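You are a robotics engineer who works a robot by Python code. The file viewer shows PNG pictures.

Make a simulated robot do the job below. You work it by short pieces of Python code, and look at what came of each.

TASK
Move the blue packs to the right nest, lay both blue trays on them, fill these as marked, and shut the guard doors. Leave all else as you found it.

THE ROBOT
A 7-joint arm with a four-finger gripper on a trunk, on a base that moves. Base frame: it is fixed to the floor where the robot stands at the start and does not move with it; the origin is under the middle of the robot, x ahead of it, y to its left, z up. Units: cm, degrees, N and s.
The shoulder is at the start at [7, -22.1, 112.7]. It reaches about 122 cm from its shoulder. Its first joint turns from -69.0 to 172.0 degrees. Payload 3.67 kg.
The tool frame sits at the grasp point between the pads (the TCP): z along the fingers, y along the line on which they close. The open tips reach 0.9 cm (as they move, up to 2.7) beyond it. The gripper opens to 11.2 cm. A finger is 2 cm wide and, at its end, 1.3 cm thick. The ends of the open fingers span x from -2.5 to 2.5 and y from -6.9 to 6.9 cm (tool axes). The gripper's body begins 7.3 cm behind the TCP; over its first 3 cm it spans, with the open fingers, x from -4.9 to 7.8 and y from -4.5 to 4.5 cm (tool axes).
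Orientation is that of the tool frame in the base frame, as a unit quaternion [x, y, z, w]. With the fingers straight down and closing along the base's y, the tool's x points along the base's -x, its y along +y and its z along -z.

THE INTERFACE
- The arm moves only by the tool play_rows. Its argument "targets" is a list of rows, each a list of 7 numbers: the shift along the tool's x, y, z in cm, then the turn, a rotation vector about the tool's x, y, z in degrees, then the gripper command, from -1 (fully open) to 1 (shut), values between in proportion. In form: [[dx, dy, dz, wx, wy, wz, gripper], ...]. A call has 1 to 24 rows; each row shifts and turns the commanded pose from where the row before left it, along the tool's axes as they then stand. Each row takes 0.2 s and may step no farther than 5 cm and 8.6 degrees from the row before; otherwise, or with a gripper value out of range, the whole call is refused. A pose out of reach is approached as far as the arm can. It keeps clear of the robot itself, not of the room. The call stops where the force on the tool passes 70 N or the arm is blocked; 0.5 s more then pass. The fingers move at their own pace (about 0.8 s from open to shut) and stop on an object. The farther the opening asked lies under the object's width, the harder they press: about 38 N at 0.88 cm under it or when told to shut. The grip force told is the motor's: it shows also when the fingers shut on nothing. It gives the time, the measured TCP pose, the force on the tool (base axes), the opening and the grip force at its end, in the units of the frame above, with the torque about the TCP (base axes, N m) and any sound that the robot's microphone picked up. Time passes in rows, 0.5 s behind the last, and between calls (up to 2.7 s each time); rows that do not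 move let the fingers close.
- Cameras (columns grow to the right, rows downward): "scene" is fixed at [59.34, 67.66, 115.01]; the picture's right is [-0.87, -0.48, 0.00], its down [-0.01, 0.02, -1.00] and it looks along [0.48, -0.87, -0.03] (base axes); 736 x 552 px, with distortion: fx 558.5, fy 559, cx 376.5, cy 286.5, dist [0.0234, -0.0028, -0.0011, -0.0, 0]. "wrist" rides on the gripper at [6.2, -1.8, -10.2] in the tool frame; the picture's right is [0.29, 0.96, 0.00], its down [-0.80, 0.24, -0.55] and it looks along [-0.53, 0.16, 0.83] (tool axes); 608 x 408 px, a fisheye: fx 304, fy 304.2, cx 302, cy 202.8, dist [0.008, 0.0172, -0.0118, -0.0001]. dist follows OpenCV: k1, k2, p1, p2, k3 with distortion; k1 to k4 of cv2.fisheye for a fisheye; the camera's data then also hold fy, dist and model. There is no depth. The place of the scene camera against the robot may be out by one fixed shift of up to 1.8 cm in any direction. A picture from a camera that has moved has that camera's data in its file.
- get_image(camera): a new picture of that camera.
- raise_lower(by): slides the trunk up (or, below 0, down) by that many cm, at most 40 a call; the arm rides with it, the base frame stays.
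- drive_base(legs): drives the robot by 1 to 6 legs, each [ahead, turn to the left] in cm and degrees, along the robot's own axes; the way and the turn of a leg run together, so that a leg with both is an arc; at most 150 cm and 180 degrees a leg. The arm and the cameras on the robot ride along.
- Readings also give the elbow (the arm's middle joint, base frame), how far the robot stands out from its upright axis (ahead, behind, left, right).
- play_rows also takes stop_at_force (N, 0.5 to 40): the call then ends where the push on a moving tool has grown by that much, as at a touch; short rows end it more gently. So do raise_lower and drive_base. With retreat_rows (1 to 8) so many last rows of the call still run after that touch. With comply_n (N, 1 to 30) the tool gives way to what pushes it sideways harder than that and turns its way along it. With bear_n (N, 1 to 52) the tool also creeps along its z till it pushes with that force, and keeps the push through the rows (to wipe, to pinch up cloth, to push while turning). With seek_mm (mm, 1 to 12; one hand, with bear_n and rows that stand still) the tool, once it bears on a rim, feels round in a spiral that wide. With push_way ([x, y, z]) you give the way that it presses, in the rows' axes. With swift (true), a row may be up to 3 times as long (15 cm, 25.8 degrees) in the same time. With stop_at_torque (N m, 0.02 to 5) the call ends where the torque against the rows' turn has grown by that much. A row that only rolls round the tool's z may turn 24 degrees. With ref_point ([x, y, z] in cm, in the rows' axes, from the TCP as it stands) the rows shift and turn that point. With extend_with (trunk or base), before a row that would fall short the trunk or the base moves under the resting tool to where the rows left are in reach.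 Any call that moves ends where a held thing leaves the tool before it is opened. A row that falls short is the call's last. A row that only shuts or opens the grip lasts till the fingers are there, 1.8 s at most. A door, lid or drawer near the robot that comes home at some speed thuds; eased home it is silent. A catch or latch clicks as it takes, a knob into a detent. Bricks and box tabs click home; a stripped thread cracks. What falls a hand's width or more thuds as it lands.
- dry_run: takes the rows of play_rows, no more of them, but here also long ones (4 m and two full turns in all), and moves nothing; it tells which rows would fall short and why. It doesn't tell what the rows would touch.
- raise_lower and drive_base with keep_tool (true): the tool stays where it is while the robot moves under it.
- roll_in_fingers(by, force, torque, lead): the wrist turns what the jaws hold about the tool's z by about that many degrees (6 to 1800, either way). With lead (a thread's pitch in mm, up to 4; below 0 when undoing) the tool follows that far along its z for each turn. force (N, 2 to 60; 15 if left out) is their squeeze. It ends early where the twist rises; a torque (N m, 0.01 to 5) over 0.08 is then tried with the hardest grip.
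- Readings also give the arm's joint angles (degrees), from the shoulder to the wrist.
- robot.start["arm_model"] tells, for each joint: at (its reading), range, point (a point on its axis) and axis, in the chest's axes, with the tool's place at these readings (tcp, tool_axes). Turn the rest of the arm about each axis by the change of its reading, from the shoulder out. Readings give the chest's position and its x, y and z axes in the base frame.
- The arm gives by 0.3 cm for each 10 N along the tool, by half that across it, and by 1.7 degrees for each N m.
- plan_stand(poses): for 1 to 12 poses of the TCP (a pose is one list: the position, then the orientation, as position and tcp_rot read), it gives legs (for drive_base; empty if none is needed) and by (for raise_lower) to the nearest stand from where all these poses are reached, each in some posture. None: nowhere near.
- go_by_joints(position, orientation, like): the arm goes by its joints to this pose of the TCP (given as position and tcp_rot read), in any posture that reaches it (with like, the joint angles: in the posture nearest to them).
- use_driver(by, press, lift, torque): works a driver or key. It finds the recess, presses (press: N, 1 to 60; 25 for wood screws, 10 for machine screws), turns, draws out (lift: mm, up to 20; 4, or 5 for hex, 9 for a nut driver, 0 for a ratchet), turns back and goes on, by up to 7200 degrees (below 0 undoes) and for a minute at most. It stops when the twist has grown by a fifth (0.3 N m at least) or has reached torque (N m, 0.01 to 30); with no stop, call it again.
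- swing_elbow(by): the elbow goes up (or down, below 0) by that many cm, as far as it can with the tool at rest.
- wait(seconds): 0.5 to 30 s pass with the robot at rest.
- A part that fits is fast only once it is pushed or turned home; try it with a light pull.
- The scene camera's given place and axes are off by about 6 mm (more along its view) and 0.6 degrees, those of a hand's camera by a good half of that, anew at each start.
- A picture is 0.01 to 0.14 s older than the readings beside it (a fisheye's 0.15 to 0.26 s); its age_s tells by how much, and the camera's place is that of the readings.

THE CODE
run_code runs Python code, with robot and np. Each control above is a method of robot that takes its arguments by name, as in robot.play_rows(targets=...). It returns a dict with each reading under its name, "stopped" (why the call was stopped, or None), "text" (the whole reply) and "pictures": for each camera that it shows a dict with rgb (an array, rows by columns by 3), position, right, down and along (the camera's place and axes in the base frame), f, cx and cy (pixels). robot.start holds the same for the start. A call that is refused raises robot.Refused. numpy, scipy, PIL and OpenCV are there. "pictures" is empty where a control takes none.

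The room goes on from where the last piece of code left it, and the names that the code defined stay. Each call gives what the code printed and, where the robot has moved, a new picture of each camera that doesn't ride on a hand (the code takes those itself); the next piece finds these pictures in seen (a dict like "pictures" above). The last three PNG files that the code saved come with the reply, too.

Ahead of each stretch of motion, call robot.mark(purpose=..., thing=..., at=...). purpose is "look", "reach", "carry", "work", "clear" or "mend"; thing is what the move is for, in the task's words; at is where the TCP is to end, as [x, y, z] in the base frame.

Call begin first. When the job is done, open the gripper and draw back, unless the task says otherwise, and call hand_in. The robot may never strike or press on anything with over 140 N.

Request:
begin()

```text
The code runs in /workdir/runs/start0.
clock: 0.0
position: [72.86, -36.09, 126.33]
tcp_rot: [0.0, 1.0, 0.001, 0.001]
wrist_force: [0.2, -1.2, 0.4]
moment: [0.0, -0.01, 0.02]
finger_gap: 11.22
finger_force: 0.0
joint angles: [161.4, 5.6, -9.5, 89.5, -2.3, -71.2, -10.0]
elbow: [26.82, -27.92, 160.65]
trunk travel left (down, up): [-57.5, 26.5]
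robot x, y, heading: [0.03, 0.36, -0.2]
stands out: [78.2, 28.0, 30.0, 43.9]
chest position: [0.02, -0.08, 112.69]
chest axes: [[1.0, 0.0, -0.0002], [0.0, 1.0, 0.0004], [0.0002, -0.0004, 1.0]]
at 0 s; pictures: scene
```

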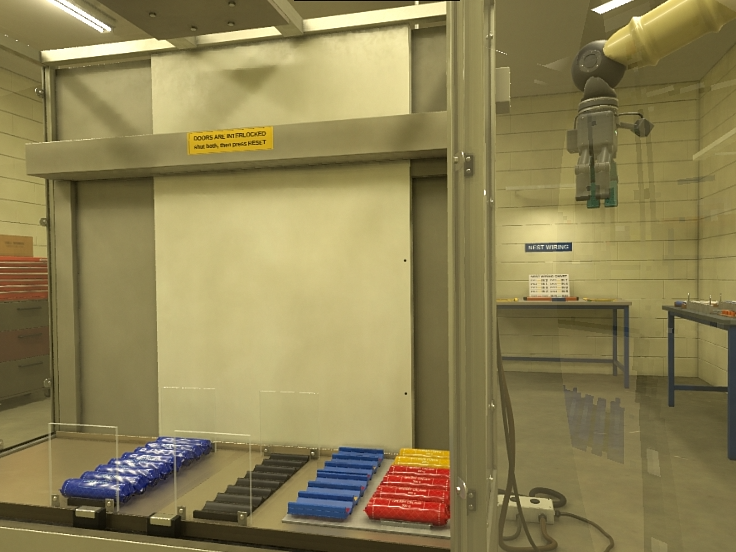

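```python
from PIL import Image
import cv2, json
print(robot.start.keys())
print(robot.start['arm_model'])
print(robot.start['text'])
s=robot.get_image(camera='scene'); w=robot.get_image(camera='wrist')
print(s.keys())
for r in (s,w):
    for k,p in r['pictures'].items():
        print(k,{a:b for a,b in p.items() if a!='rgb'})
S0=s['pictures']['scene']; W0=w['pictures']['wrist']
Image.fromarray(S0['rgb']).resize((1472,1104),Image.LANCZOS).save('s.png')
Image.fromarray(W0['rgb']).resize((1216,816),Image.LANCZOS).save('w.png')
Image.fromarray(S0['rgb'][370:552,0:520]).resize((1560,546),Image.LANCZOS).save('s2.png')
```

```text
dict_keys(['stopped', 'text', 'clock', 'position', 'tcp_rot', 'wrist_force', 'moment', 'finger_gap', 'finger_force', 'joint angles', 'elbow', 'trunk travel left (down, up)', 'robot x, y, heading', 'stands out', 'chest position', 'chest axes', 'pictures', 'arm_model'])
{'at': [161.36, 5.57, -9.47, 89.53, -2.31, -71.17, -10.01], 'range': [[-66.0, 170.0], [-23.0, 147.0], [-147.0, 147.0], [2.0, 144.0], [-164.0, 164.0], [-115.0, 115.0], [-172.0, 172.0]], 'point': [[6.98, -13.58, 0.01], [6.98, -22.11, 0.02], [11.94, -23.62, 14.73], [26.91, -27.74, 47.86], [42.37, -30.61, 46.36], [72.79, -35.98, 35.84], [72.79, -35.99, 30.34]], 'axis': [[0.0, -1.0, 0.0004], [0.9476, -0.0001, -0.3194], [0.3179, -0.0967, 0.9432], [0.1864, 0.9817, 0.0378], [0.9322, -0.1646, -0.3225], [-0.1738, -0.9848, 0.0003], [0.0002, -0.0003, -1.0]], 'slides': [False, False, False, False, False, False, False], 'tcp': [72.8, -35.99, 13.69], 'tool_axes': [[-1.0, 0.0, -0.0002], [0.0, 1.0, -0.0003], [0.0002, -0.0003, -1.0]]}
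clock: 0.0
position: [72.86, -36.09, 126.33]
tcp_rot: [0.0, 1.0, 0.001, 0.001]
wrist_force: [0.2, -1.2, 0.4]
moment: [0.0, -0.01, 0.02]
finger_gap: 11.22
finger_force: 0.0
joint angles: [161.4, 5.6, -9.5, 89.5, -2.3, -71.2, -10.0]
elbow: [26.82, -27.92, 160.65]
trunk travel left (down, up): [-57.5, 26.5]
robot x, y, heading: [0.03, 0.36, -0.2]
stands out: [78.2, 28.0, 30.0, 43.9]
chest position: [0.02, -0.08, 112.69]
chest axes: [[1.0, 0.0, -0.0002], [0.0, 1.0, 0.0004], [0.0002, -0.0004, 1.0]]
dict_keys(['stopped', 'text', 'taken', 'pictures'])
scene {'position': array([ 59.34,  67.66, 115.01]), 'right': array([-0.8748, -0.4845,  0.    ]), 'down': array([-0.013 ,  0.0235, -0.9996]), 'along': array([ 0.4843, -0.8745, -0.0269]), 'f': 558.5, 'cx': 376.5, 'cy': 286.5, 'fy': 559.0, 'dist': array([ 0.0234, -0.0028, -0.0011, -0.    ,  0.    ]), 'model': 'radial', 'age_s': 0.049}
wrist {'position': array([ 66.59, -37.92, 136.68]), 'right': array([-2.873e-01,  9.578e-01,  6.000e-04]), 'down': array([0.7977, 0.239 , 0.5538]), 'along': array([ 0.5303,  0.1596, -0.8326]), 'f': 304.0, 'cx': 302.0, 'cy': 202.8, 'fy': 304.2, 'dist': array([ 0.008 ,  0.0172, -0.0118, -0.0001]), 'model': 'fisheye', 'age_s': 0.214}
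at 0 s; pictures: s.png, w.png, s2.png
```

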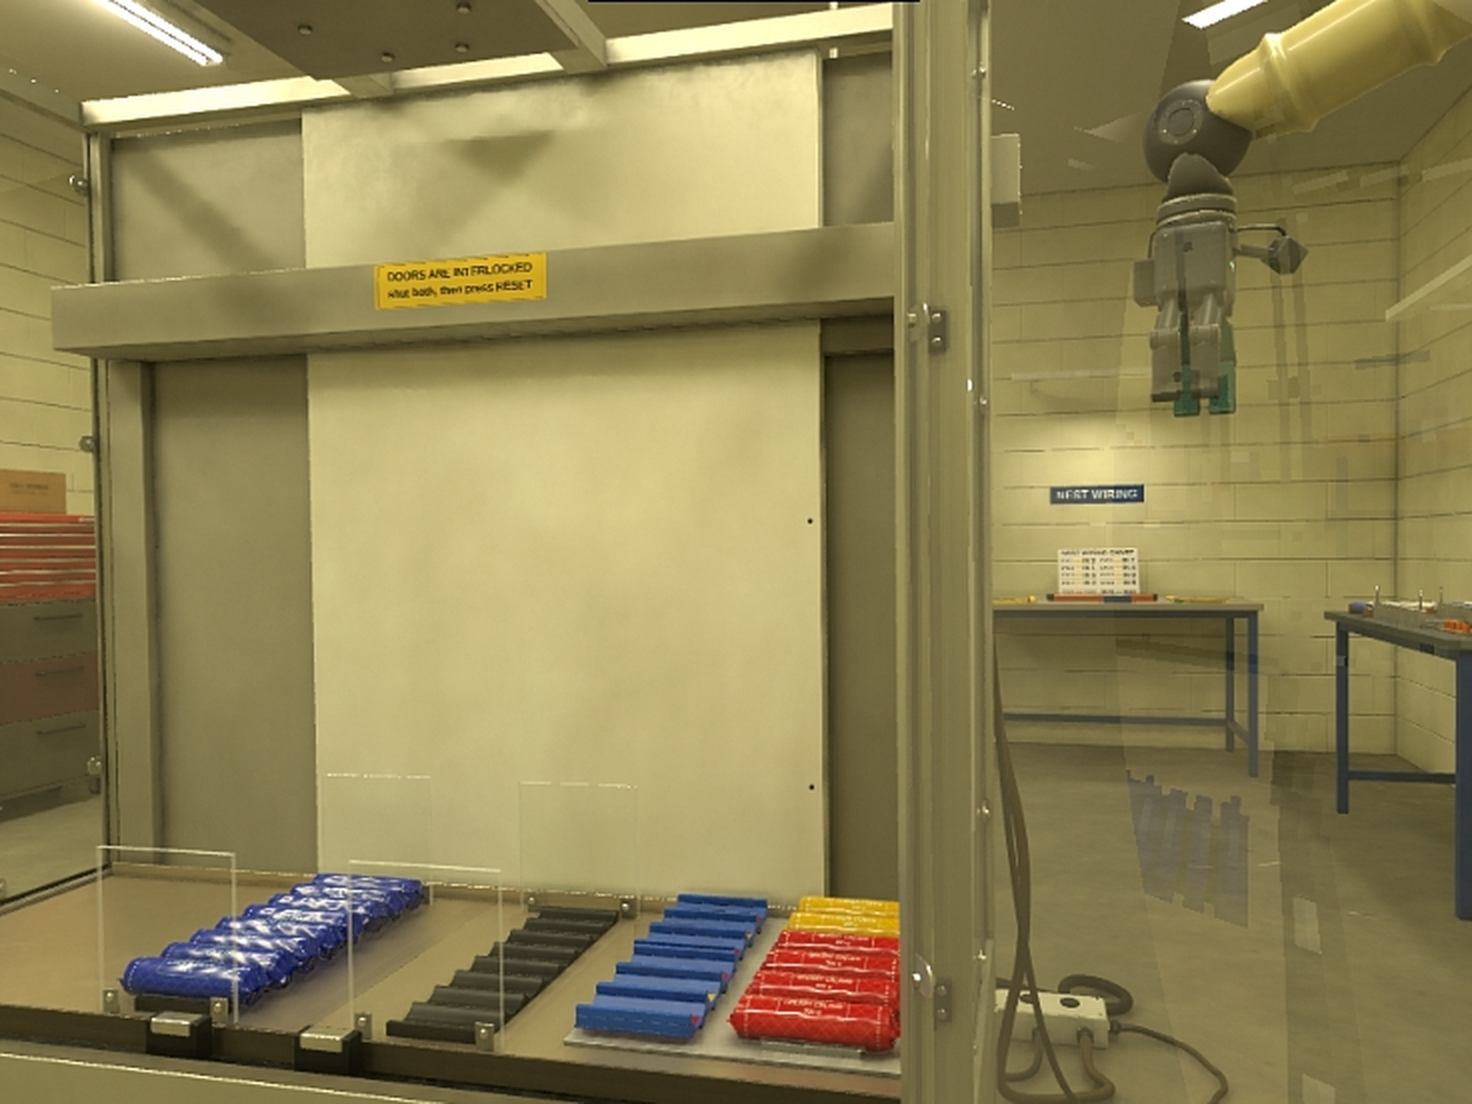

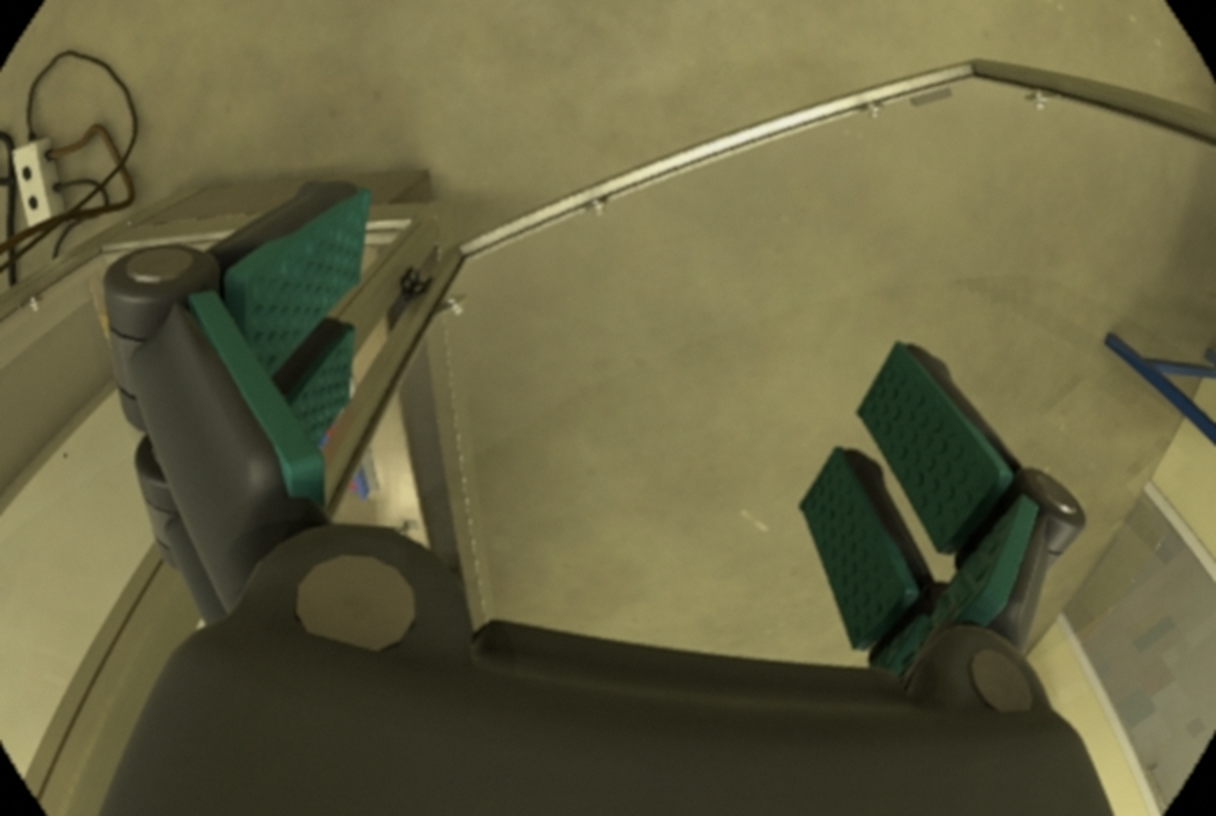

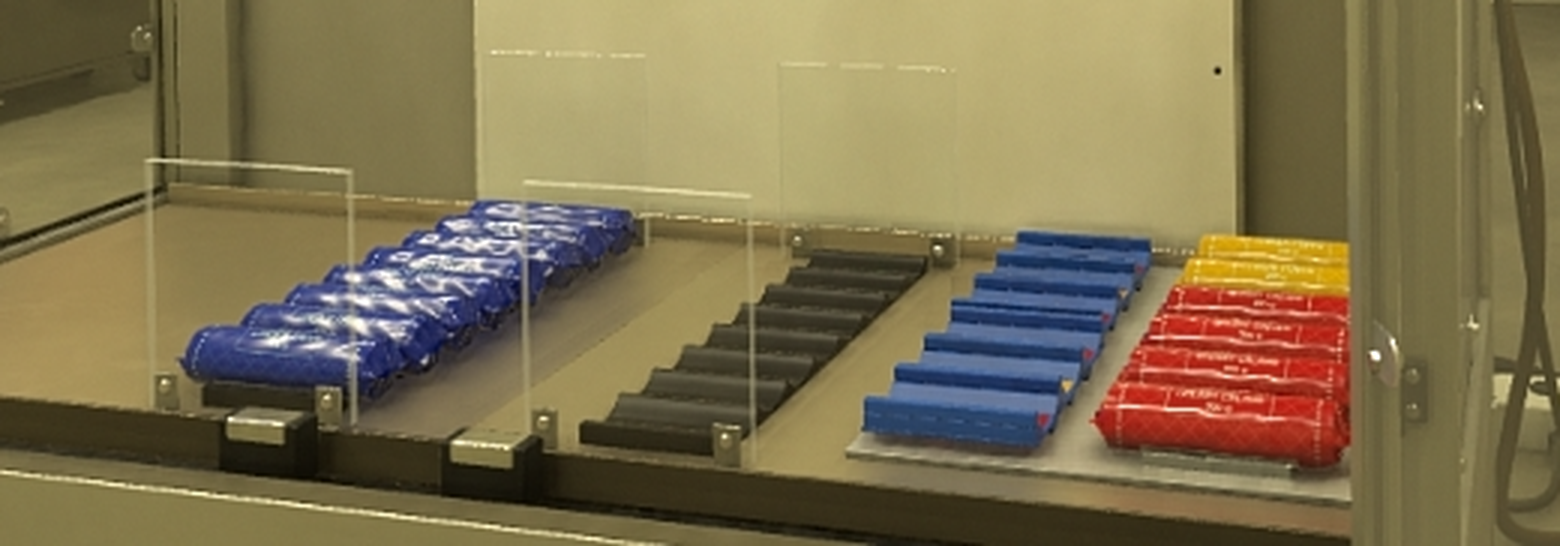

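```python
from scipy.spatial.transform import Rotation as Rot
np.set_printoptions(precision=2,suppress=True,linewidth=150)
def KK(p): return np.array([[p['f'],0,p['cx']],[0,p.get('fy',p['f']),p['cy']],[0,0,1.]])
def RR(p): return np.array([p['right'],p['down'],p['along']]).T
def ray(p,u,v):
    pt=np.array([[[u,v]]],float)
    if p['model']=='fisheye':
        x=(u-p['cx'])/p['f']; y=(v-p['cy'])/p['fy']; td=np.hypot(x,y); k=p['dist']; t=td
        for i in range(20):
            f=t*(1+k[0]*t**2+k[1]*t**4+k[2]*t**6+k[3]*t**8)-td
            df=1+3*k[0]*t**2+5*k[1]*t**4+7*k[2]*t**6+9*k[3]*t**8
            t-=f/df
        d=np.array([np.sin(t)*x/max(td,1e-9),np.sin(t)*y/max(td,1e-9),np.cos(t)])
    else:
        n=cv2.undistortPoints(pt,KK(p),np.array(p['dist'],float))[0,0]; d=np.array([n[0],n[1],1.])
    d=RR(p)@d; return d/np.linalg.norm(d)
def proj(p,X):
    X=np.atleast_2d(np.array(X,float)); c=(X-p['position'])@RR(p)
    if p['model']=='fisheye':
        r=np.hypot(c[:,0],c[:,1]); t=np.arctan2(r,c[:,2]); k=p['dist']
        td=t*(1+k[0]*t**2+k[1]*t**4+k[2]*t**6+k[3]*t**8)
        return np.c_[p['cx']+p['f']*td*c[:,0]/np.maximum(r,1e-9),p['cy']+p['fy']*td*c[:,1]/np.maximum(r,1e-9)]
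    return cv2.projectPoints(c,np.zeros(3),np.zeros(3),KK(p),np.array(p['dist'],float))[0][:,0]
def hit(p,u,v,z=None,n=None,d0=None):
    d=ray(p,u,v); o=np.array(p['position'])
    if z is not None: n=np.array([0,0,1.]); d0=z
    return o+d*(d0-o@n)/(d@n)
def tri(obs):
    A=np.zeros((3,3)); b=np.zeros(3); L=[]
    for p,u,v in obs:
        d=ray(p,u,v); M=np.eye(3)-np.outer(d,d); A+=M; b+=M@p['position']; L.append((M,p['position']))
    X=np.linalg.solve(A,b); return X,[round(float(np.linalg.norm(M@(X-o))),2) for M,o in L]
def crop(p,u0,v0,u1,v1,k,name,grid=None):
    im=Image.fromarray(p['rgb'][v0:v1,u0:u1]).resize(((u1-u0)*k,(v1-v0)*k),Image.LANCZOS)
    if grid:
        from PIL import ImageDraw
        d=ImageDraw.Draw(im)
        for u in range(-(-u0//grid)*grid,u1,grid):
            x=(u-u0+.5)*k; d.line([(x,0),(x,8)],fill=(255,0,255)); d.text((x+2,8),str(u),fill=(255,0,255))
        for v in range(-(-v0//grid)*grid,v1,grid):
            y=(v-v0+.5)*k; d.line([(0,y),(8,y)],fill=(255,0,255)); d.text((10,y-5),str(v),fill=(255,0,255))
    im.save(name)
def hdir(p,a,b):
    n=np.cross(ray(p,*a),ray(p,*b)); d=np.cross(n,[0,0,1]); d/=np.linalg.norm(d); return d,np.degrees(np.arctan2(d[1],d[0]))
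print(hdir(S0,(40,51.5),(446,1.5)))
print(hdir(S0,(26,144),(446,111)))
print(hdir(S0,(0,503),(450,538)))
print('side',hdir(S0,(0,453),(52,436)))
print('nest',hdir(S0,(194,511),(270,454)))
print('tray',hdir(S0,(288,503),(339,448)))
print('power box',hit(S0,525,505,z=5),hit(W0,18,90,z=5))
for uv in [(230,127),(487,33),(608,67),(165,250),(214,87),(105,93),(50,123),(205,111)]:
    print(uv,ray(W0,*uv),hit(W0,*uv,z=75),hit(W0,*uv,z=0))
for u in (450,465,490,496,560,620,640,700,0,45):
    print(u,ray(S0,u,280))
crop(S0,430,0,736,552,2,'a.png',50)
crop(W0,0,50,300,350,4,'b.png',20)
crop(S0,0,0,200,552,2,'c.png',50)
```

```text
(array([-0.97, -0.24,  0.  ]), np.float64(-166.3481020220266))
(array([-0.98, -0.22,  0.  ]), np.float64(-167.5672214688432))
(array([ 0.95,  0.33, -0.  ]), np.float64(19.019547261838213))
side (array([-0.19,  0.98,  0.  ]), np.float64(101.16911653481571))
nest (array([-0.26,  0.97,  0.  ]), np.float64(105.15641113627939))
tray (array([-0.28,  0.96,  0.  ]), np.float64(106.21358240349583))
power box [ 124.78 -194.96    5.  ] [ 122.72 -191.62    5.  ]
(230, 127) [ 0.37 -0.13 -0.92] [ 91.5  -46.66  75.  ] [121.8  -57.28   0.  ]
(487, 33) [-0.19  0.51 -0.84] [53.01 -0.83 75.  ] [36.49 44.26  0.  ]
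(608, 67) [-0.27  0.76 -0.59] [38.02 42.41 75.  ] [  3.28 140.1    0.  ]
(165, 250) [ 0.71 -0.24 -0.66] [133.58 -60.14  75.  ] [215.04 -87.15   0.  ]
(214, 87) [ 0.26 -0.21 -0.94] [ 83.57 -51.78  75.  ] [104.22 -68.64   0.  ]
(105, 93) [ 0.3  -0.52 -0.8 ] [ 89.84 -78.23  75.  ] [ 118.1  -127.25    0.  ]
(50, 123) [ 0.37 -0.64 -0.67] [100.74 -97.1   75.  ] [ 142.27 -169.05    0.  ]
(205, 111) [ 0.34 -0.22 -0.92] [ 89.24 -52.77  75.  ] [116.77 -70.83   0.  ]
450 [ 0.37 -0.93 -0.02]
465 [ 0.34 -0.94 -0.02]
490 [ 0.3  -0.95 -0.02]
496 [ 0.29 -0.96 -0.01]
560 [ 0.19 -0.98 -0.01]
620 [ 0.1  -1.   -0.01]
640 [ 0.07 -1.   -0.01]
700 [-0.02 -1.   -0.01]
0 [ 0.89 -0.46 -0.01]
45 [ 0.86 -0.51 -0.01]
at 0 s; pictures: a.png, b.png, c.png
```

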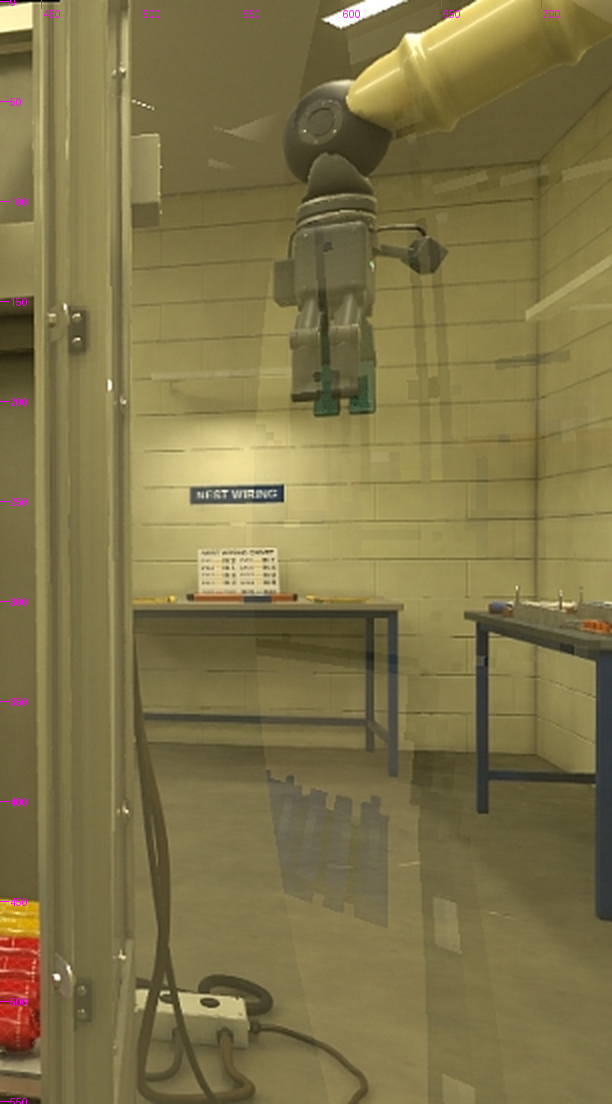

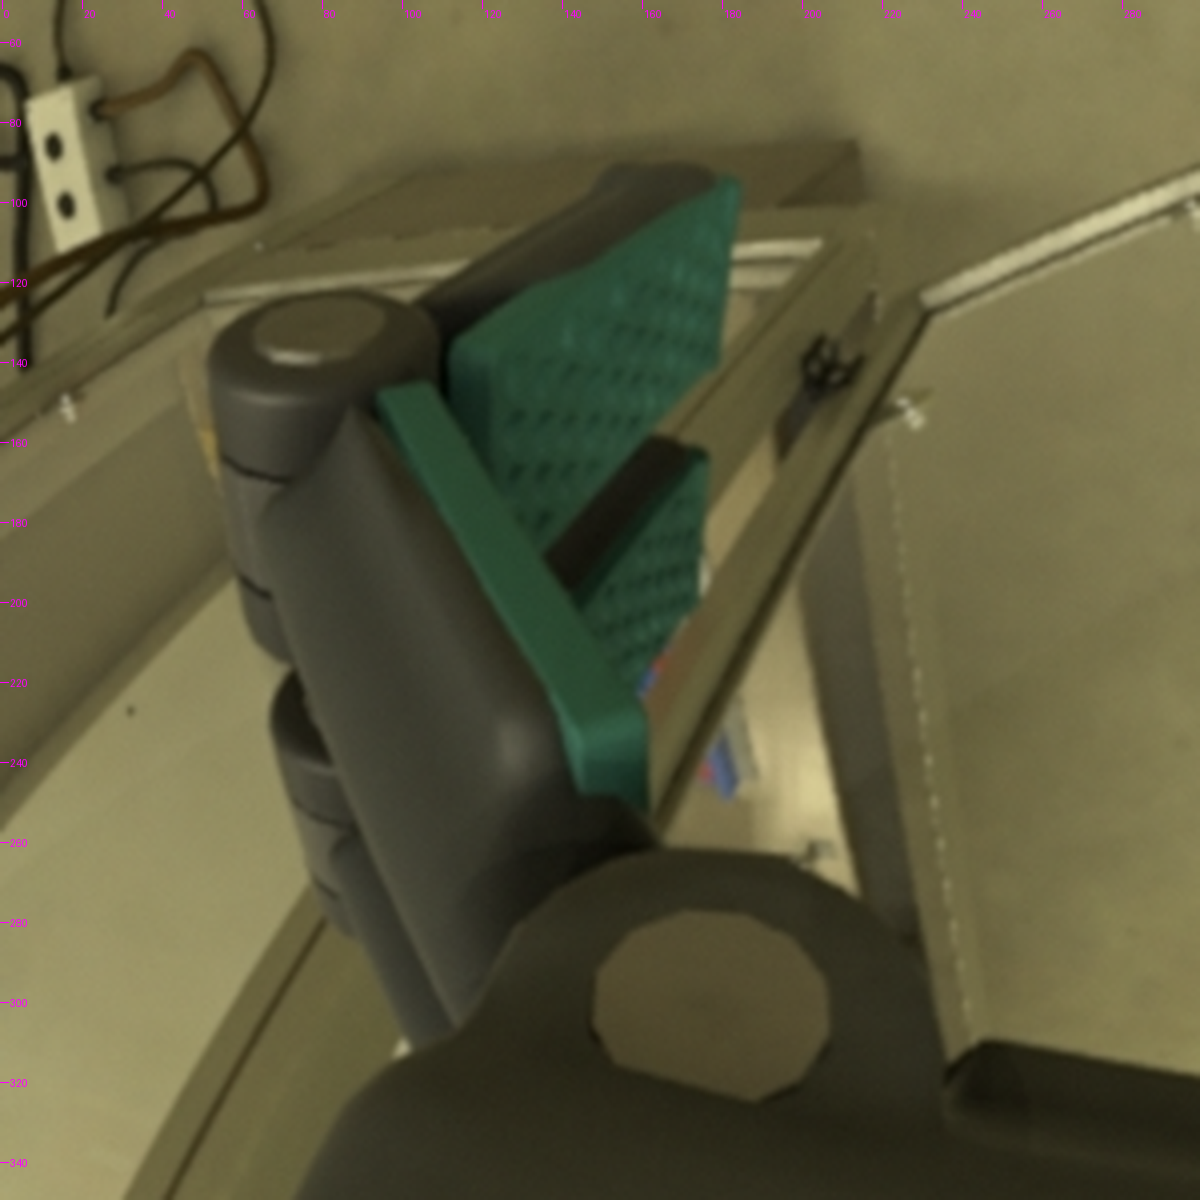

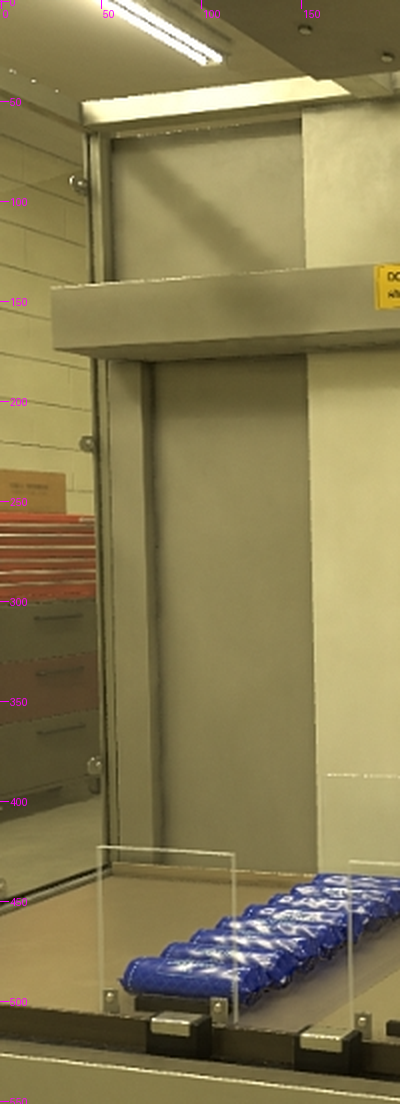

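```python
from scipy.spatial.transform import Slerp
ST={'r':robot.start,'g':-1.0}
def pose(r=None):
    r=r or ST['r']; return np.array(r['position'],float),Rot.from_quat(r['tcp_rot'])
def Rz(a): return Rot.from_euler('z',a,degrees=True)
DOWN=Rot.from_matrix(np.diag([-1.,1,-1]))
def ori(yaw,pitch=0,roll=0):
    # yaw 0: camera looks to +x ; pitch>0 lifts the view
    return Rz(yaw)*Rot.from_euler('y',-pitch,degrees=True)*Rot.from_euler('x',roll,degrees=True)*DOWN
def show(r):
    print('t',r['clock'],'stop',r['stopped'],'p',r['position'],'F',r['wrist_force'],'M',r['moment'],'gap',r['finger_gap'],r['finger_force'],'\n   q',r['joint angles'],'elb',r['elbow'],'base',r['robot x, y, heading'],'out',r['stands out'],'trunk',r['trunk travel left (down, up)'])
    for l in r['text'].split('\n'):
        if not any(l.startswith(k) for k in ('clock','position','tcp_rot','wrist_force','moment','finger_','joint angles','elbow','trunk travel','robot x','stands out','chest')): print('   >',l)
def mkrows(wps,start=None,g0=None,vmax=4.5,wmax=8.0,blend=4.0,acc=2.0,vend=0.6):
    # wps: list of (pos,rot,grip[,vmax]); corner-rounded, speed-profiled rows
    p0,R0=start if start is not None else pose(); g0=ST['g'] if g0 is None else g0
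    P=[p0];Q=[R0];G=[g0];V=[]
    for w in wps:
        P.append(np.array(w[0],float));Q.append(w[1] if w[1] is not None else Q[-1]);G.append(w[2] if w[2] is not None else G[-1]);V.append(w[3] if len(w)>3 else vmax)
    L=[max(np.linalg.norm(P[i+1]-P[i]),np.degrees((Q[i].inv()*Q[i+1]).magnitude())*vmax/wmax,1e-3) for i in range(len(V))]
    S=np.r_[0,np.cumsum(L)]; n=max(int(S[-1]/0.05),4); s=np.linspace(0,S[-1],n+1); ds=s[1]
    X=np.stack([np.interp(s,S,np.array(P)[:,k]) for k in range(3)],1)
    if len(V)>1 and blend>0:
        C=np.vstack([np.zeros(3),np.cumsum(X,0)]); i=np.arange(n+1); h=np.minimum(np.minimum(i,n-i),int(blend/ds))
        X=(C[i+h+1]-C[i-h])/(2*h+1)[:,None]
    sl=Slerp(S,Rot.concatenate(Q)); v=np.array(V)[np.clip(np.searchsorted(S,s,side='right')-1,0,len(V)-1)].astype(float)
    v[0]=min(v[0],1.0); v[-1]=min(v[-1],vend)
    for i in range(1,n+1): v[i]=min(v[i],np.sqrt(v[i-1]**2+2*acc*ds))
    for i in range(n-1,-1,-1): v[i]=min(v[i],np.sqrt(v[i+1]**2+2*acc*ds))
    T=np.r_[0,np.cumsum(2*ds/(v[1:]+v[:-1]))]; N=max(1,int(np.ceil(T[-1])))
    sk=np.clip(np.interp(np.linspace(0,T[-1],N+1)[1:],T,s),0,S[-1]); rows=[]; pp,Rp=p0,R0; pts=[]
    for a in sk:
        p=np.array([np.interp(a,s,X[:,k]) for k in range(3)]); R=sl(a)
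        rows.append([*map(float,Rp.inv().apply(p-pp)),*map(float,(Rp.inv()*R).as_rotvec(degrees=True)),float(np.clip(np.interp(a,S,G),-1,1))]); pp,Rp=p,R; pts.append(p)
    ST['pts']=np.array(pts)
    return rows
def play(rows,quiet=False,**kw):
    for i in range(0,len(rows),24):
        r=robot.play_rows(targets=rows[i:i+24],**kw); ST['r']=r; ST['g']=rows[i:i+24][-1][6]
        if r['stopped']: break
    if not quiet or r['stopped']: show(r)
    return r
def dry(rows):
    d=robot.dry_run(targets=rows[:24]); print(len(rows),d['text']); return d
def wr(name='w.png',k=2):
    p=robot.get_image(camera='wrist')['pictures']['wrist']
    if name: Image.fromarray(p['rgb']).resize((608*k,408*k),Image.LANCZOS).save(name)
    return p
def sc(): return robot.get_image(camera='scene')['pictures']['scene']
def rect(p,yaw,pitch,name,f=450,W=1300,H=950):
    a=np.array([np.cos(np.radians(yaw))*np.cos(np.radians(pitch)),np.sin(np.radians(yaw))*np.cos(np.radians(pitch)),np.sin(np.radians(pitch))])
    r=np.array([np.sin(np.radians(yaw)),-np.cos(np.radians(yaw)),0]); d=np.cross(a,r)
    u,v=np.meshgrid((np.arange(W)-W/2)/f,(np.arange(H)-H/2)/f)
    D=a+u[...,None]*r+v[...,None]*d
    m=proj(p,p['position']+D.reshape(-1,3)).reshape(H,W,2).astype(np.float32)
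    Image.fromarray(cv2.remap(p['rgb'],m[...,0],m[...,1],cv2.INTER_CUBIC)).save(name)
rows=mkrows([([40,-18,104],ori(85,15),-1)])
d=dry(rows); print(d.keys())
rect(W0,15,-50,'a.png',f=330)
```

```text
13 would fall short: row 12, 13 (row 12: joint 4 at its end (1 is at the shoulder); short by 2.4 cm and 5.0 degrees; the last pose is in reach with the trunk moved by -10.0 cm; with extend_with the robot looks for a place from which the rows are in reach)
dict_keys(['stopped', 'text', 'would fall short', 'pictures'])
at 0 s; pictures: scene, a.png
```

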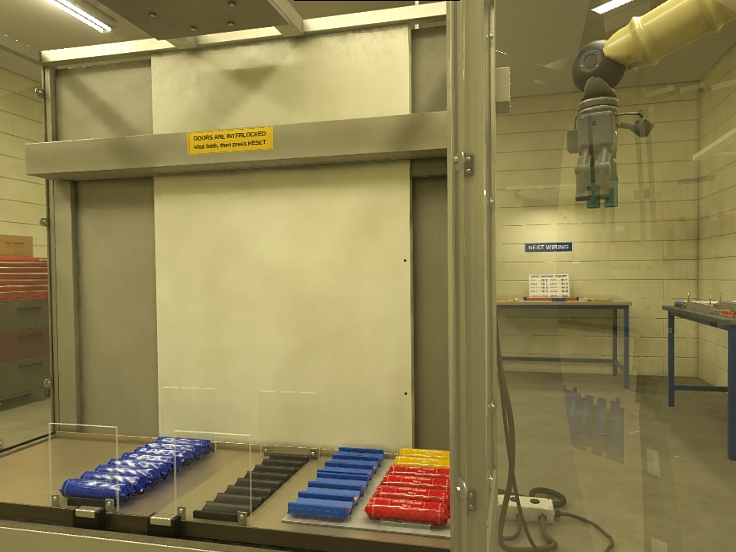

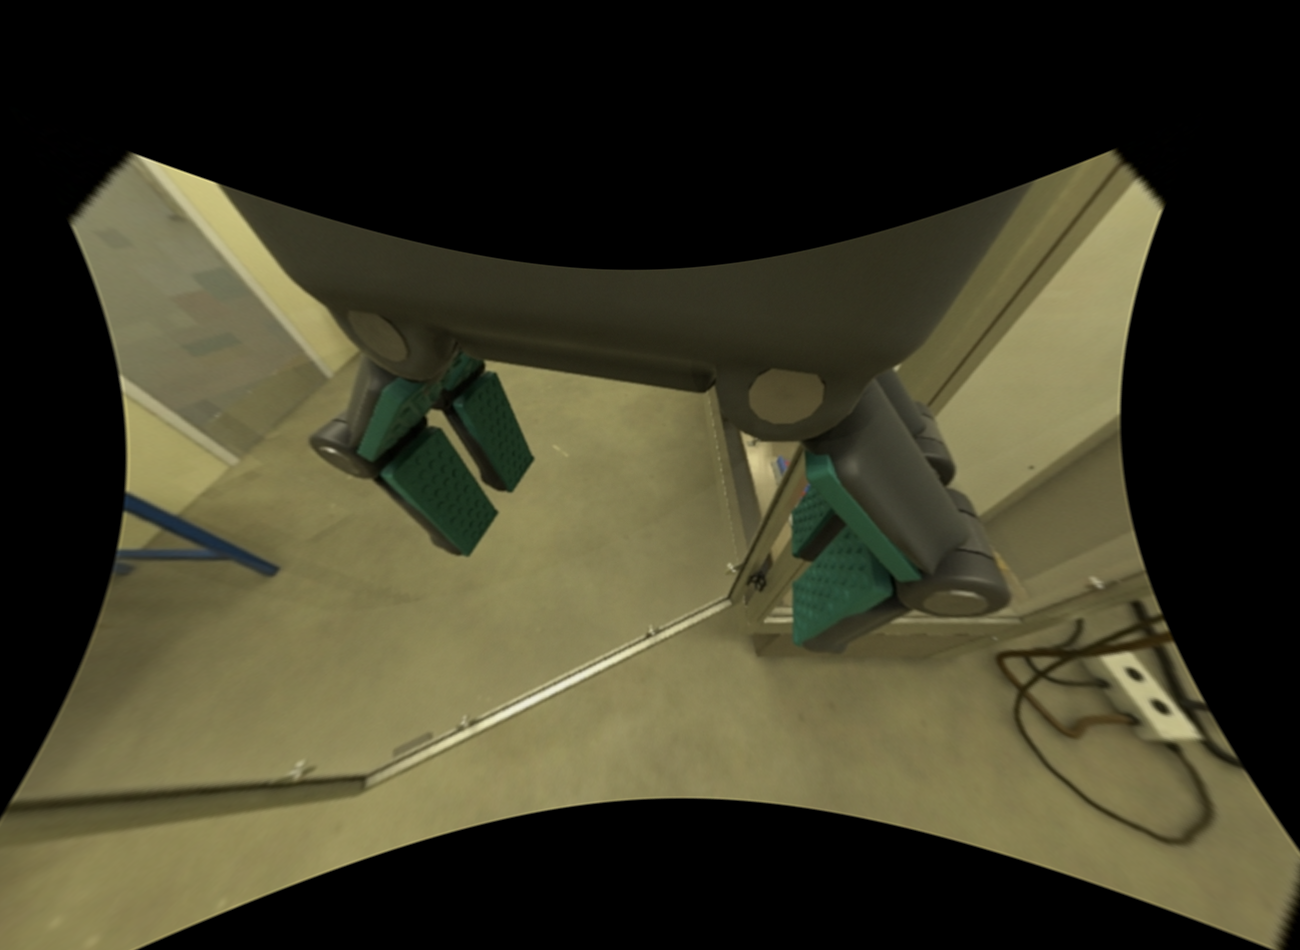

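```python
print('leg',hit(W0,555,169,z=0),'wall',hit(W0,575,241,z=0),hit(W0,531,308,z=0))
for p,o in [([44,-16,104],ori(85,20)),([42,-18,94],ori(85,20)),([44,-18,112],ori(85,20)),([40,-30,100],ori(85,20)),([38,-35,108],ori(85,20))]:
    print(p); d=dry(mkrows([(p,o,-1)]))
```

```text
leg [ 81.91 136.77   0.  ] wall [124.63 219.87   0.  ] [208.76 243.33   0.  ]
[44, -16, 104]
13 every row is in reach
[42, -18, 94]
13 would fall short: row 11, 12, 13 (row 11: joint 4 at its end (1 is at the shoulder); short by 0.7 cm and 1.0 degrees; the last pose is in reach with the trunk moved by -15.0 cm; with extend_with the robot looks for a place from which the rows are in reach)
[44, -18, 112]
13 every row is in reach
[40, -30, 100]
13 would fall short: row 12, 13 (row 12: joint 1, 4 at its end (1 is at the shoulder); short by 0.6 cm and 1.0 degrees; the last pose is in reach with the trunk moved by -5.0 cm; with extend_with the robot looks for a place from which the rows are in reach)
[38, -35, 108]
13 every row is in reach
at 0 s; pictures: scene
```

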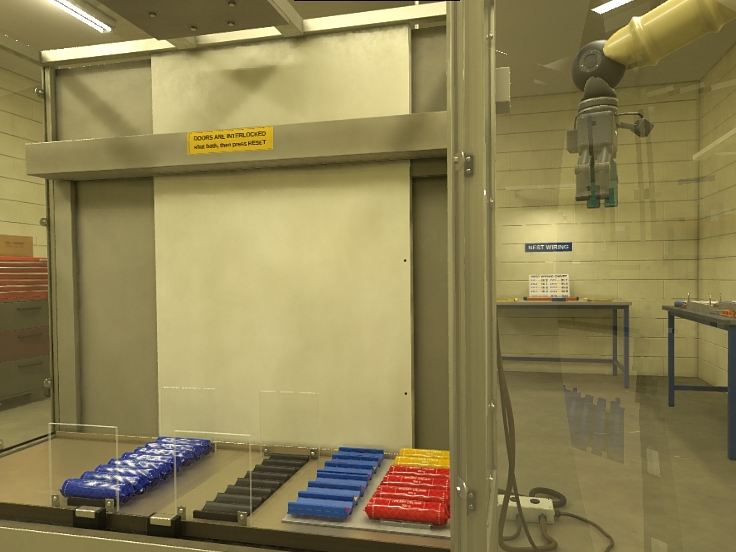

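```python
robot.mark(purpose='reach',thing='blue packs (fold the arm to drive round the open door)',at=[44,-17,108])
r=play(mkrows([([44,-17,108],ori(88,22),-1)]))
W1=wr('w.png')
rect(W1,100,-25,'a.png',f=330)
```

```text
t 5.6 stop None p [43.9, -17.2, 108.03] F [0.1, 0.7, 0.3] M [0.02, -0.01, -0.01] gap 11.22 0.2 
   q [139.9, 67.4, 60.7, 141.6, -57.9, -66.9, -20.8] elb [23.03, -68.91, 129.15] base [0.03, 0.36, -0.2] out [51.7, 28.0, 30.0, 77.3] trunk [-57.5, 26.5]
   > joints allow a turn about the tool's z of: [210.0, -150.0]
at 6 s; pictures: scene, w.png, a.png
```

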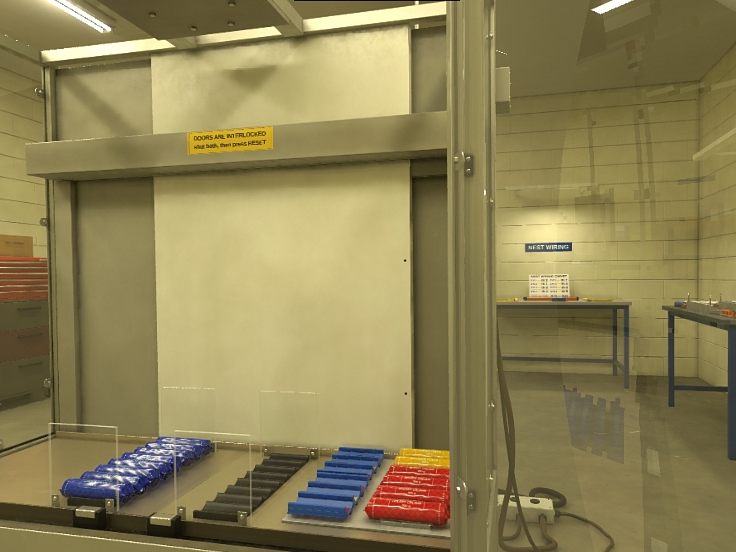

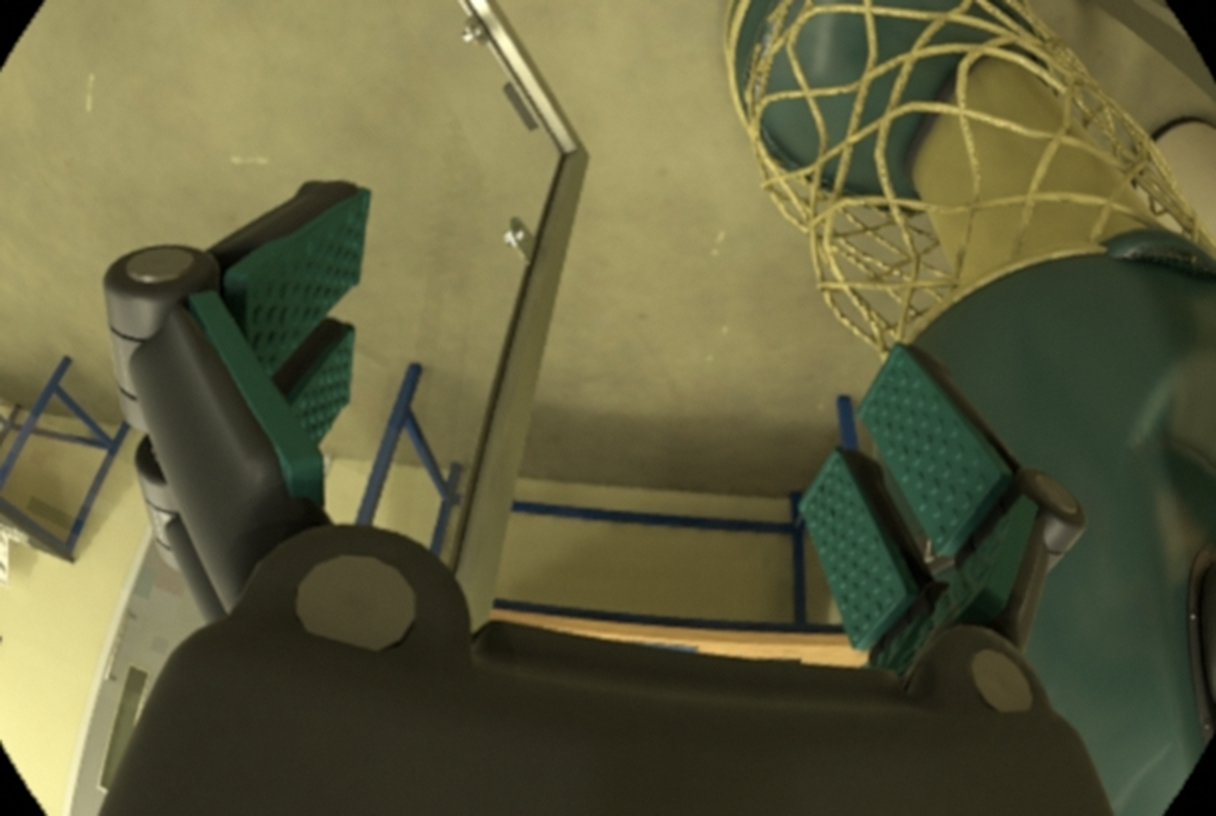

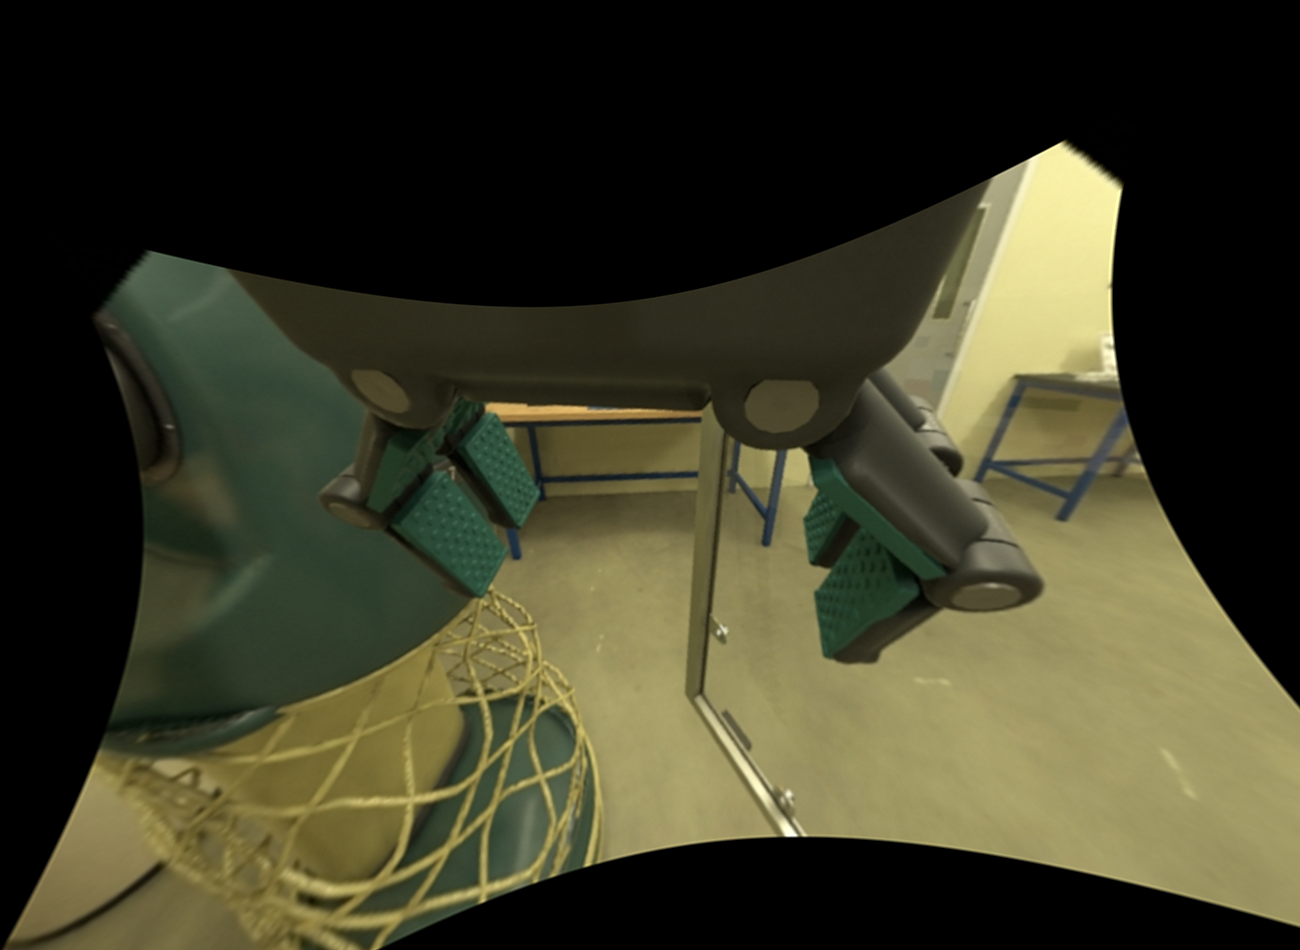

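```python
print('door corner',tri([(W0,487,34),(W1,290,76)]))
print('clip',tri([(W0,520,50),(W1,257,118)]),tri([(W0,437,54),(W1,237,16)]))
print('legs',hit(W1,207,184,z=0),hit(W1,422,200,z=0),hit(W1,398,247,z=0),hit(W1,228,233,z=0),hit(W1,33,180,z=0),hit(W1,62,213,z=0))
print('wall',hit(W1,260,239,z=0),hit(W1,390,249,z=0))
AM=robot.start['arm_model']
def fk(q):
    T=np.eye(4); pts=[]
    for i in range(7):
        a=np.array(AM['axis'][i]);a=a/np.linalg.norm(a);p=np.array(AM['point'][i]); pts.append((T@np.r_[p,1])[:3])
        R=Rot.from_rotvec(a*np.radians(q[i]-AM['at'][i])).as_matrix(); M=np.eye(4);M[:3,:3]=R;M[:3,3]=p-R@p; T=T@M
    return (T@np.r_[AM['tcp'],1])[:3],T[:3,:3]@np.array(AM['tool_axes']).T,np.array(pts)
print(fk(ST['r']['joint angles']), ST['r']['chest position'])
from scipy.optimize import least_squares
LO,HI=np.array(AM['range']).T
def ik(p,R,q0,elb=None,w=0.05):
    def f(q):
        a,B,pts=fk(q); e=[*(a-p),*(Rot.from_matrix(B@R.as_matrix().T).as_rotvec()*30)]
        e+=list((q-q0)*0.001) 
        if elb is not None: e+=list((pts[3]-elb)*w)
        return e
    s=least_squares(f,np.clip(q0,LO+.1,HI-.1),bounds=(LO,HI)); a,B,pts=fk(s.x)
    return s.x,np.linalg.norm(a-p),pts
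p,R=pose(); c=np.array(ST['r']['chest position'])
for e in ([20,-22,50],[20,-50,40],[45,-22,-35]):
    q,err,pts=ik(p-c,R,np.array(ST['r']['joint angles']),np.array(e),0.01); print(q,err,pts[3])
```

```text
door corner (array([46.07, 18.96, 41.91]), [0.22, 0.22])
clip (array([50.26, 14.86, 67.37]), [0.14, 0.14]) (array([60.98,  1.12, 49.94]), [0.19, 0.19])
legs [ 83.69 137.91   0.  ] [-51.31 101.91   0.  ] [-67.48 163.83   0.  ] [ 67.22 200.07   0.  ] [276.17 199.06  -0.  ] [264.47 255.94   0.  ]
wall [ 40.09 197.76   0.  ] [-63.06 169.43   0.  ]
(array([ 43.92, -17.09,  -4.72]), array([[-0.03, -1.  ,  0.02],
       [-0.93,  0.04,  0.37],
       [-0.37, -0.  , -0.93]]), array([[  6.98, -13.58,   0.01],
       [  6.98, -22.11,   0.02],
       [ 10.84, -36.51,   4.61],
       [ 23.12, -68.89,  16.42],
       [ 31.77, -55.7 ,  17.28],
       [ 43.54, -25.3 ,  15.85],
       [ 43.64, -23.26,  10.74]])) [-0.04, 0.03, 112.82]
[170.    49.72  23.61 141.6  -41.38 -47.86 -39.88] 0.012499624135805543 [ 16.3  -60.82  33.66]
[170.    49.76  23.62 141.61 -41.41 -47.89 -39.85] 0.003850035460847413 [ 16.3  -60.85  33.64]
[  63.41   57.23  147.    141.6   -69.26 -100.25   -4.62] 0.008411910111806828 [ 35.02 -64.76 -10.58]
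at 6 s; pictures: none, as the robot has not moved
```

```python
def topview(p,z,x0,x1,y0,y1,k=3):
    xs=np.arange(x0,x1,1/k); ys=np.arange(y1,y0,-1/k); X,Y=np.meshgrid(xs,ys)
    P=np.stack([X,Y,np.full_like(X,z)],-1).reshape(-1,3); m=proj(p,P)
    c=(P-p['position'])@p['along']; m[c<(1 if p['model']!='fisheye' else -10)]=-99
    m=m.reshape(X.shape+(2,)).astype(np.float32)
    im=cv2.remap(p['rgb'],m[...,0],m[...,1],cv2.INTER_CUBIC).copy()
    st=50 if k<6 else (10 if k<25 else 5)
    for x in range(int(np.ceil(x0/st))*st,int(x1),st):
        for y in range(int(np.ceil(y0/st))*st,int(y1),st):
            cv2.drawMarker(im,(int((x-x0)*k),int((y1-y)*k)),(255,0,255),cv2.MARKER_CROSS,6)
        cv2.putText(im,str(x),(int((x-x0)*k),12),0,0.4,(255,0,255))
    for y in range(int(np.ceil(y0/st))*st,int(y1),st): cv2.putText(im,str(y),(0,int((y1-y)*k)),0,0.4,(255,0,255))
    return im
Image.fromarray(topview(W1,0,-200,350,-150,280,2)).save('a.png')
crop(W1,480,0,608,130,6,'b.png',20)
print('far corner',hit(S0,700,378,z=0),'table legs',hit(S0,671,406,z=0),hit(S0,733,459,z=0))
q0=np.array(ST['r']['joint angles'])
for tp,o in [([44,-5,-4],ori(88,22)),([46,5,-4],ori(88,22)),([50,0,-10],ori(88,10)),([50,-10,-10],ori(88,0)),([50,-10,-20],ori(88,0)),([55,-10,-10],ori(88,0)),([44,10,-10],ori(88,0)),([38,10,-10],ori(88,0)),([35,5,10],ori(88,0))]:
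    q,err,pts=ik(np.array(tp,float),o,q0,np.array([20,-10,50]),0.01); print(tp,q,round(err,2),pts[3])
```

```text
far corner [  46.8  -629.17   -0.  ] table legs [  70.54 -471.72    0.  ] [  34.3  -337.88    0.  ]
[44, -5, -4] [170.    22.39  26.71 140.01  -8.67 -31.34 -58.15] 0.01 [ 18.64 -40.38  47.43]
[46, 5, -4] [170.     4.53  30.24 133.77  20.3  -29.93 -76.32] 0.0 [ 19.11 -24.37  50.67]
[50, 0, -10] [167.37  -7.6   21.33 131.22  22.02 -31.95 -83.96] 0.0 [ 21.52 -13.9   49.4 ]
[50, -10, -10] [169.03  -8.06  12.93 133.53   9.39 -34.28 -81.5 ] 0.0 [ 20.24 -14.    49.78]
[50, -10, -20] [157.19  -8.96  13.12 135.55   8.6  -20.42 -80.49] 0.0 [ 30.11 -13.18  45.87]
[55, -10, -10] [164.97  -8.97  10.72 127.39   9.69 -36.49 -83.08] 0.0 [ 23.73 -13.32  48.6 ]
[44, 10, -10] [166.16  -8.75  40.85 128.07  -4.33 -35.87 -42.93] 0.0 [ 21.86 -11.82  48.91]
[38, 10, -10] [168.4   -6.32  46.94 133.59  -7.48 -34.1  -34.68] 0.0 [ 19.75 -13.72  49.86]
[35, 5, 10] [170.    19.58  59.74 128.01 -20.33 -65.42 -19.27] 0.0 [ 17.48 -36.55  49.  ]
at 6 s; pictures: a.png, b.png
```

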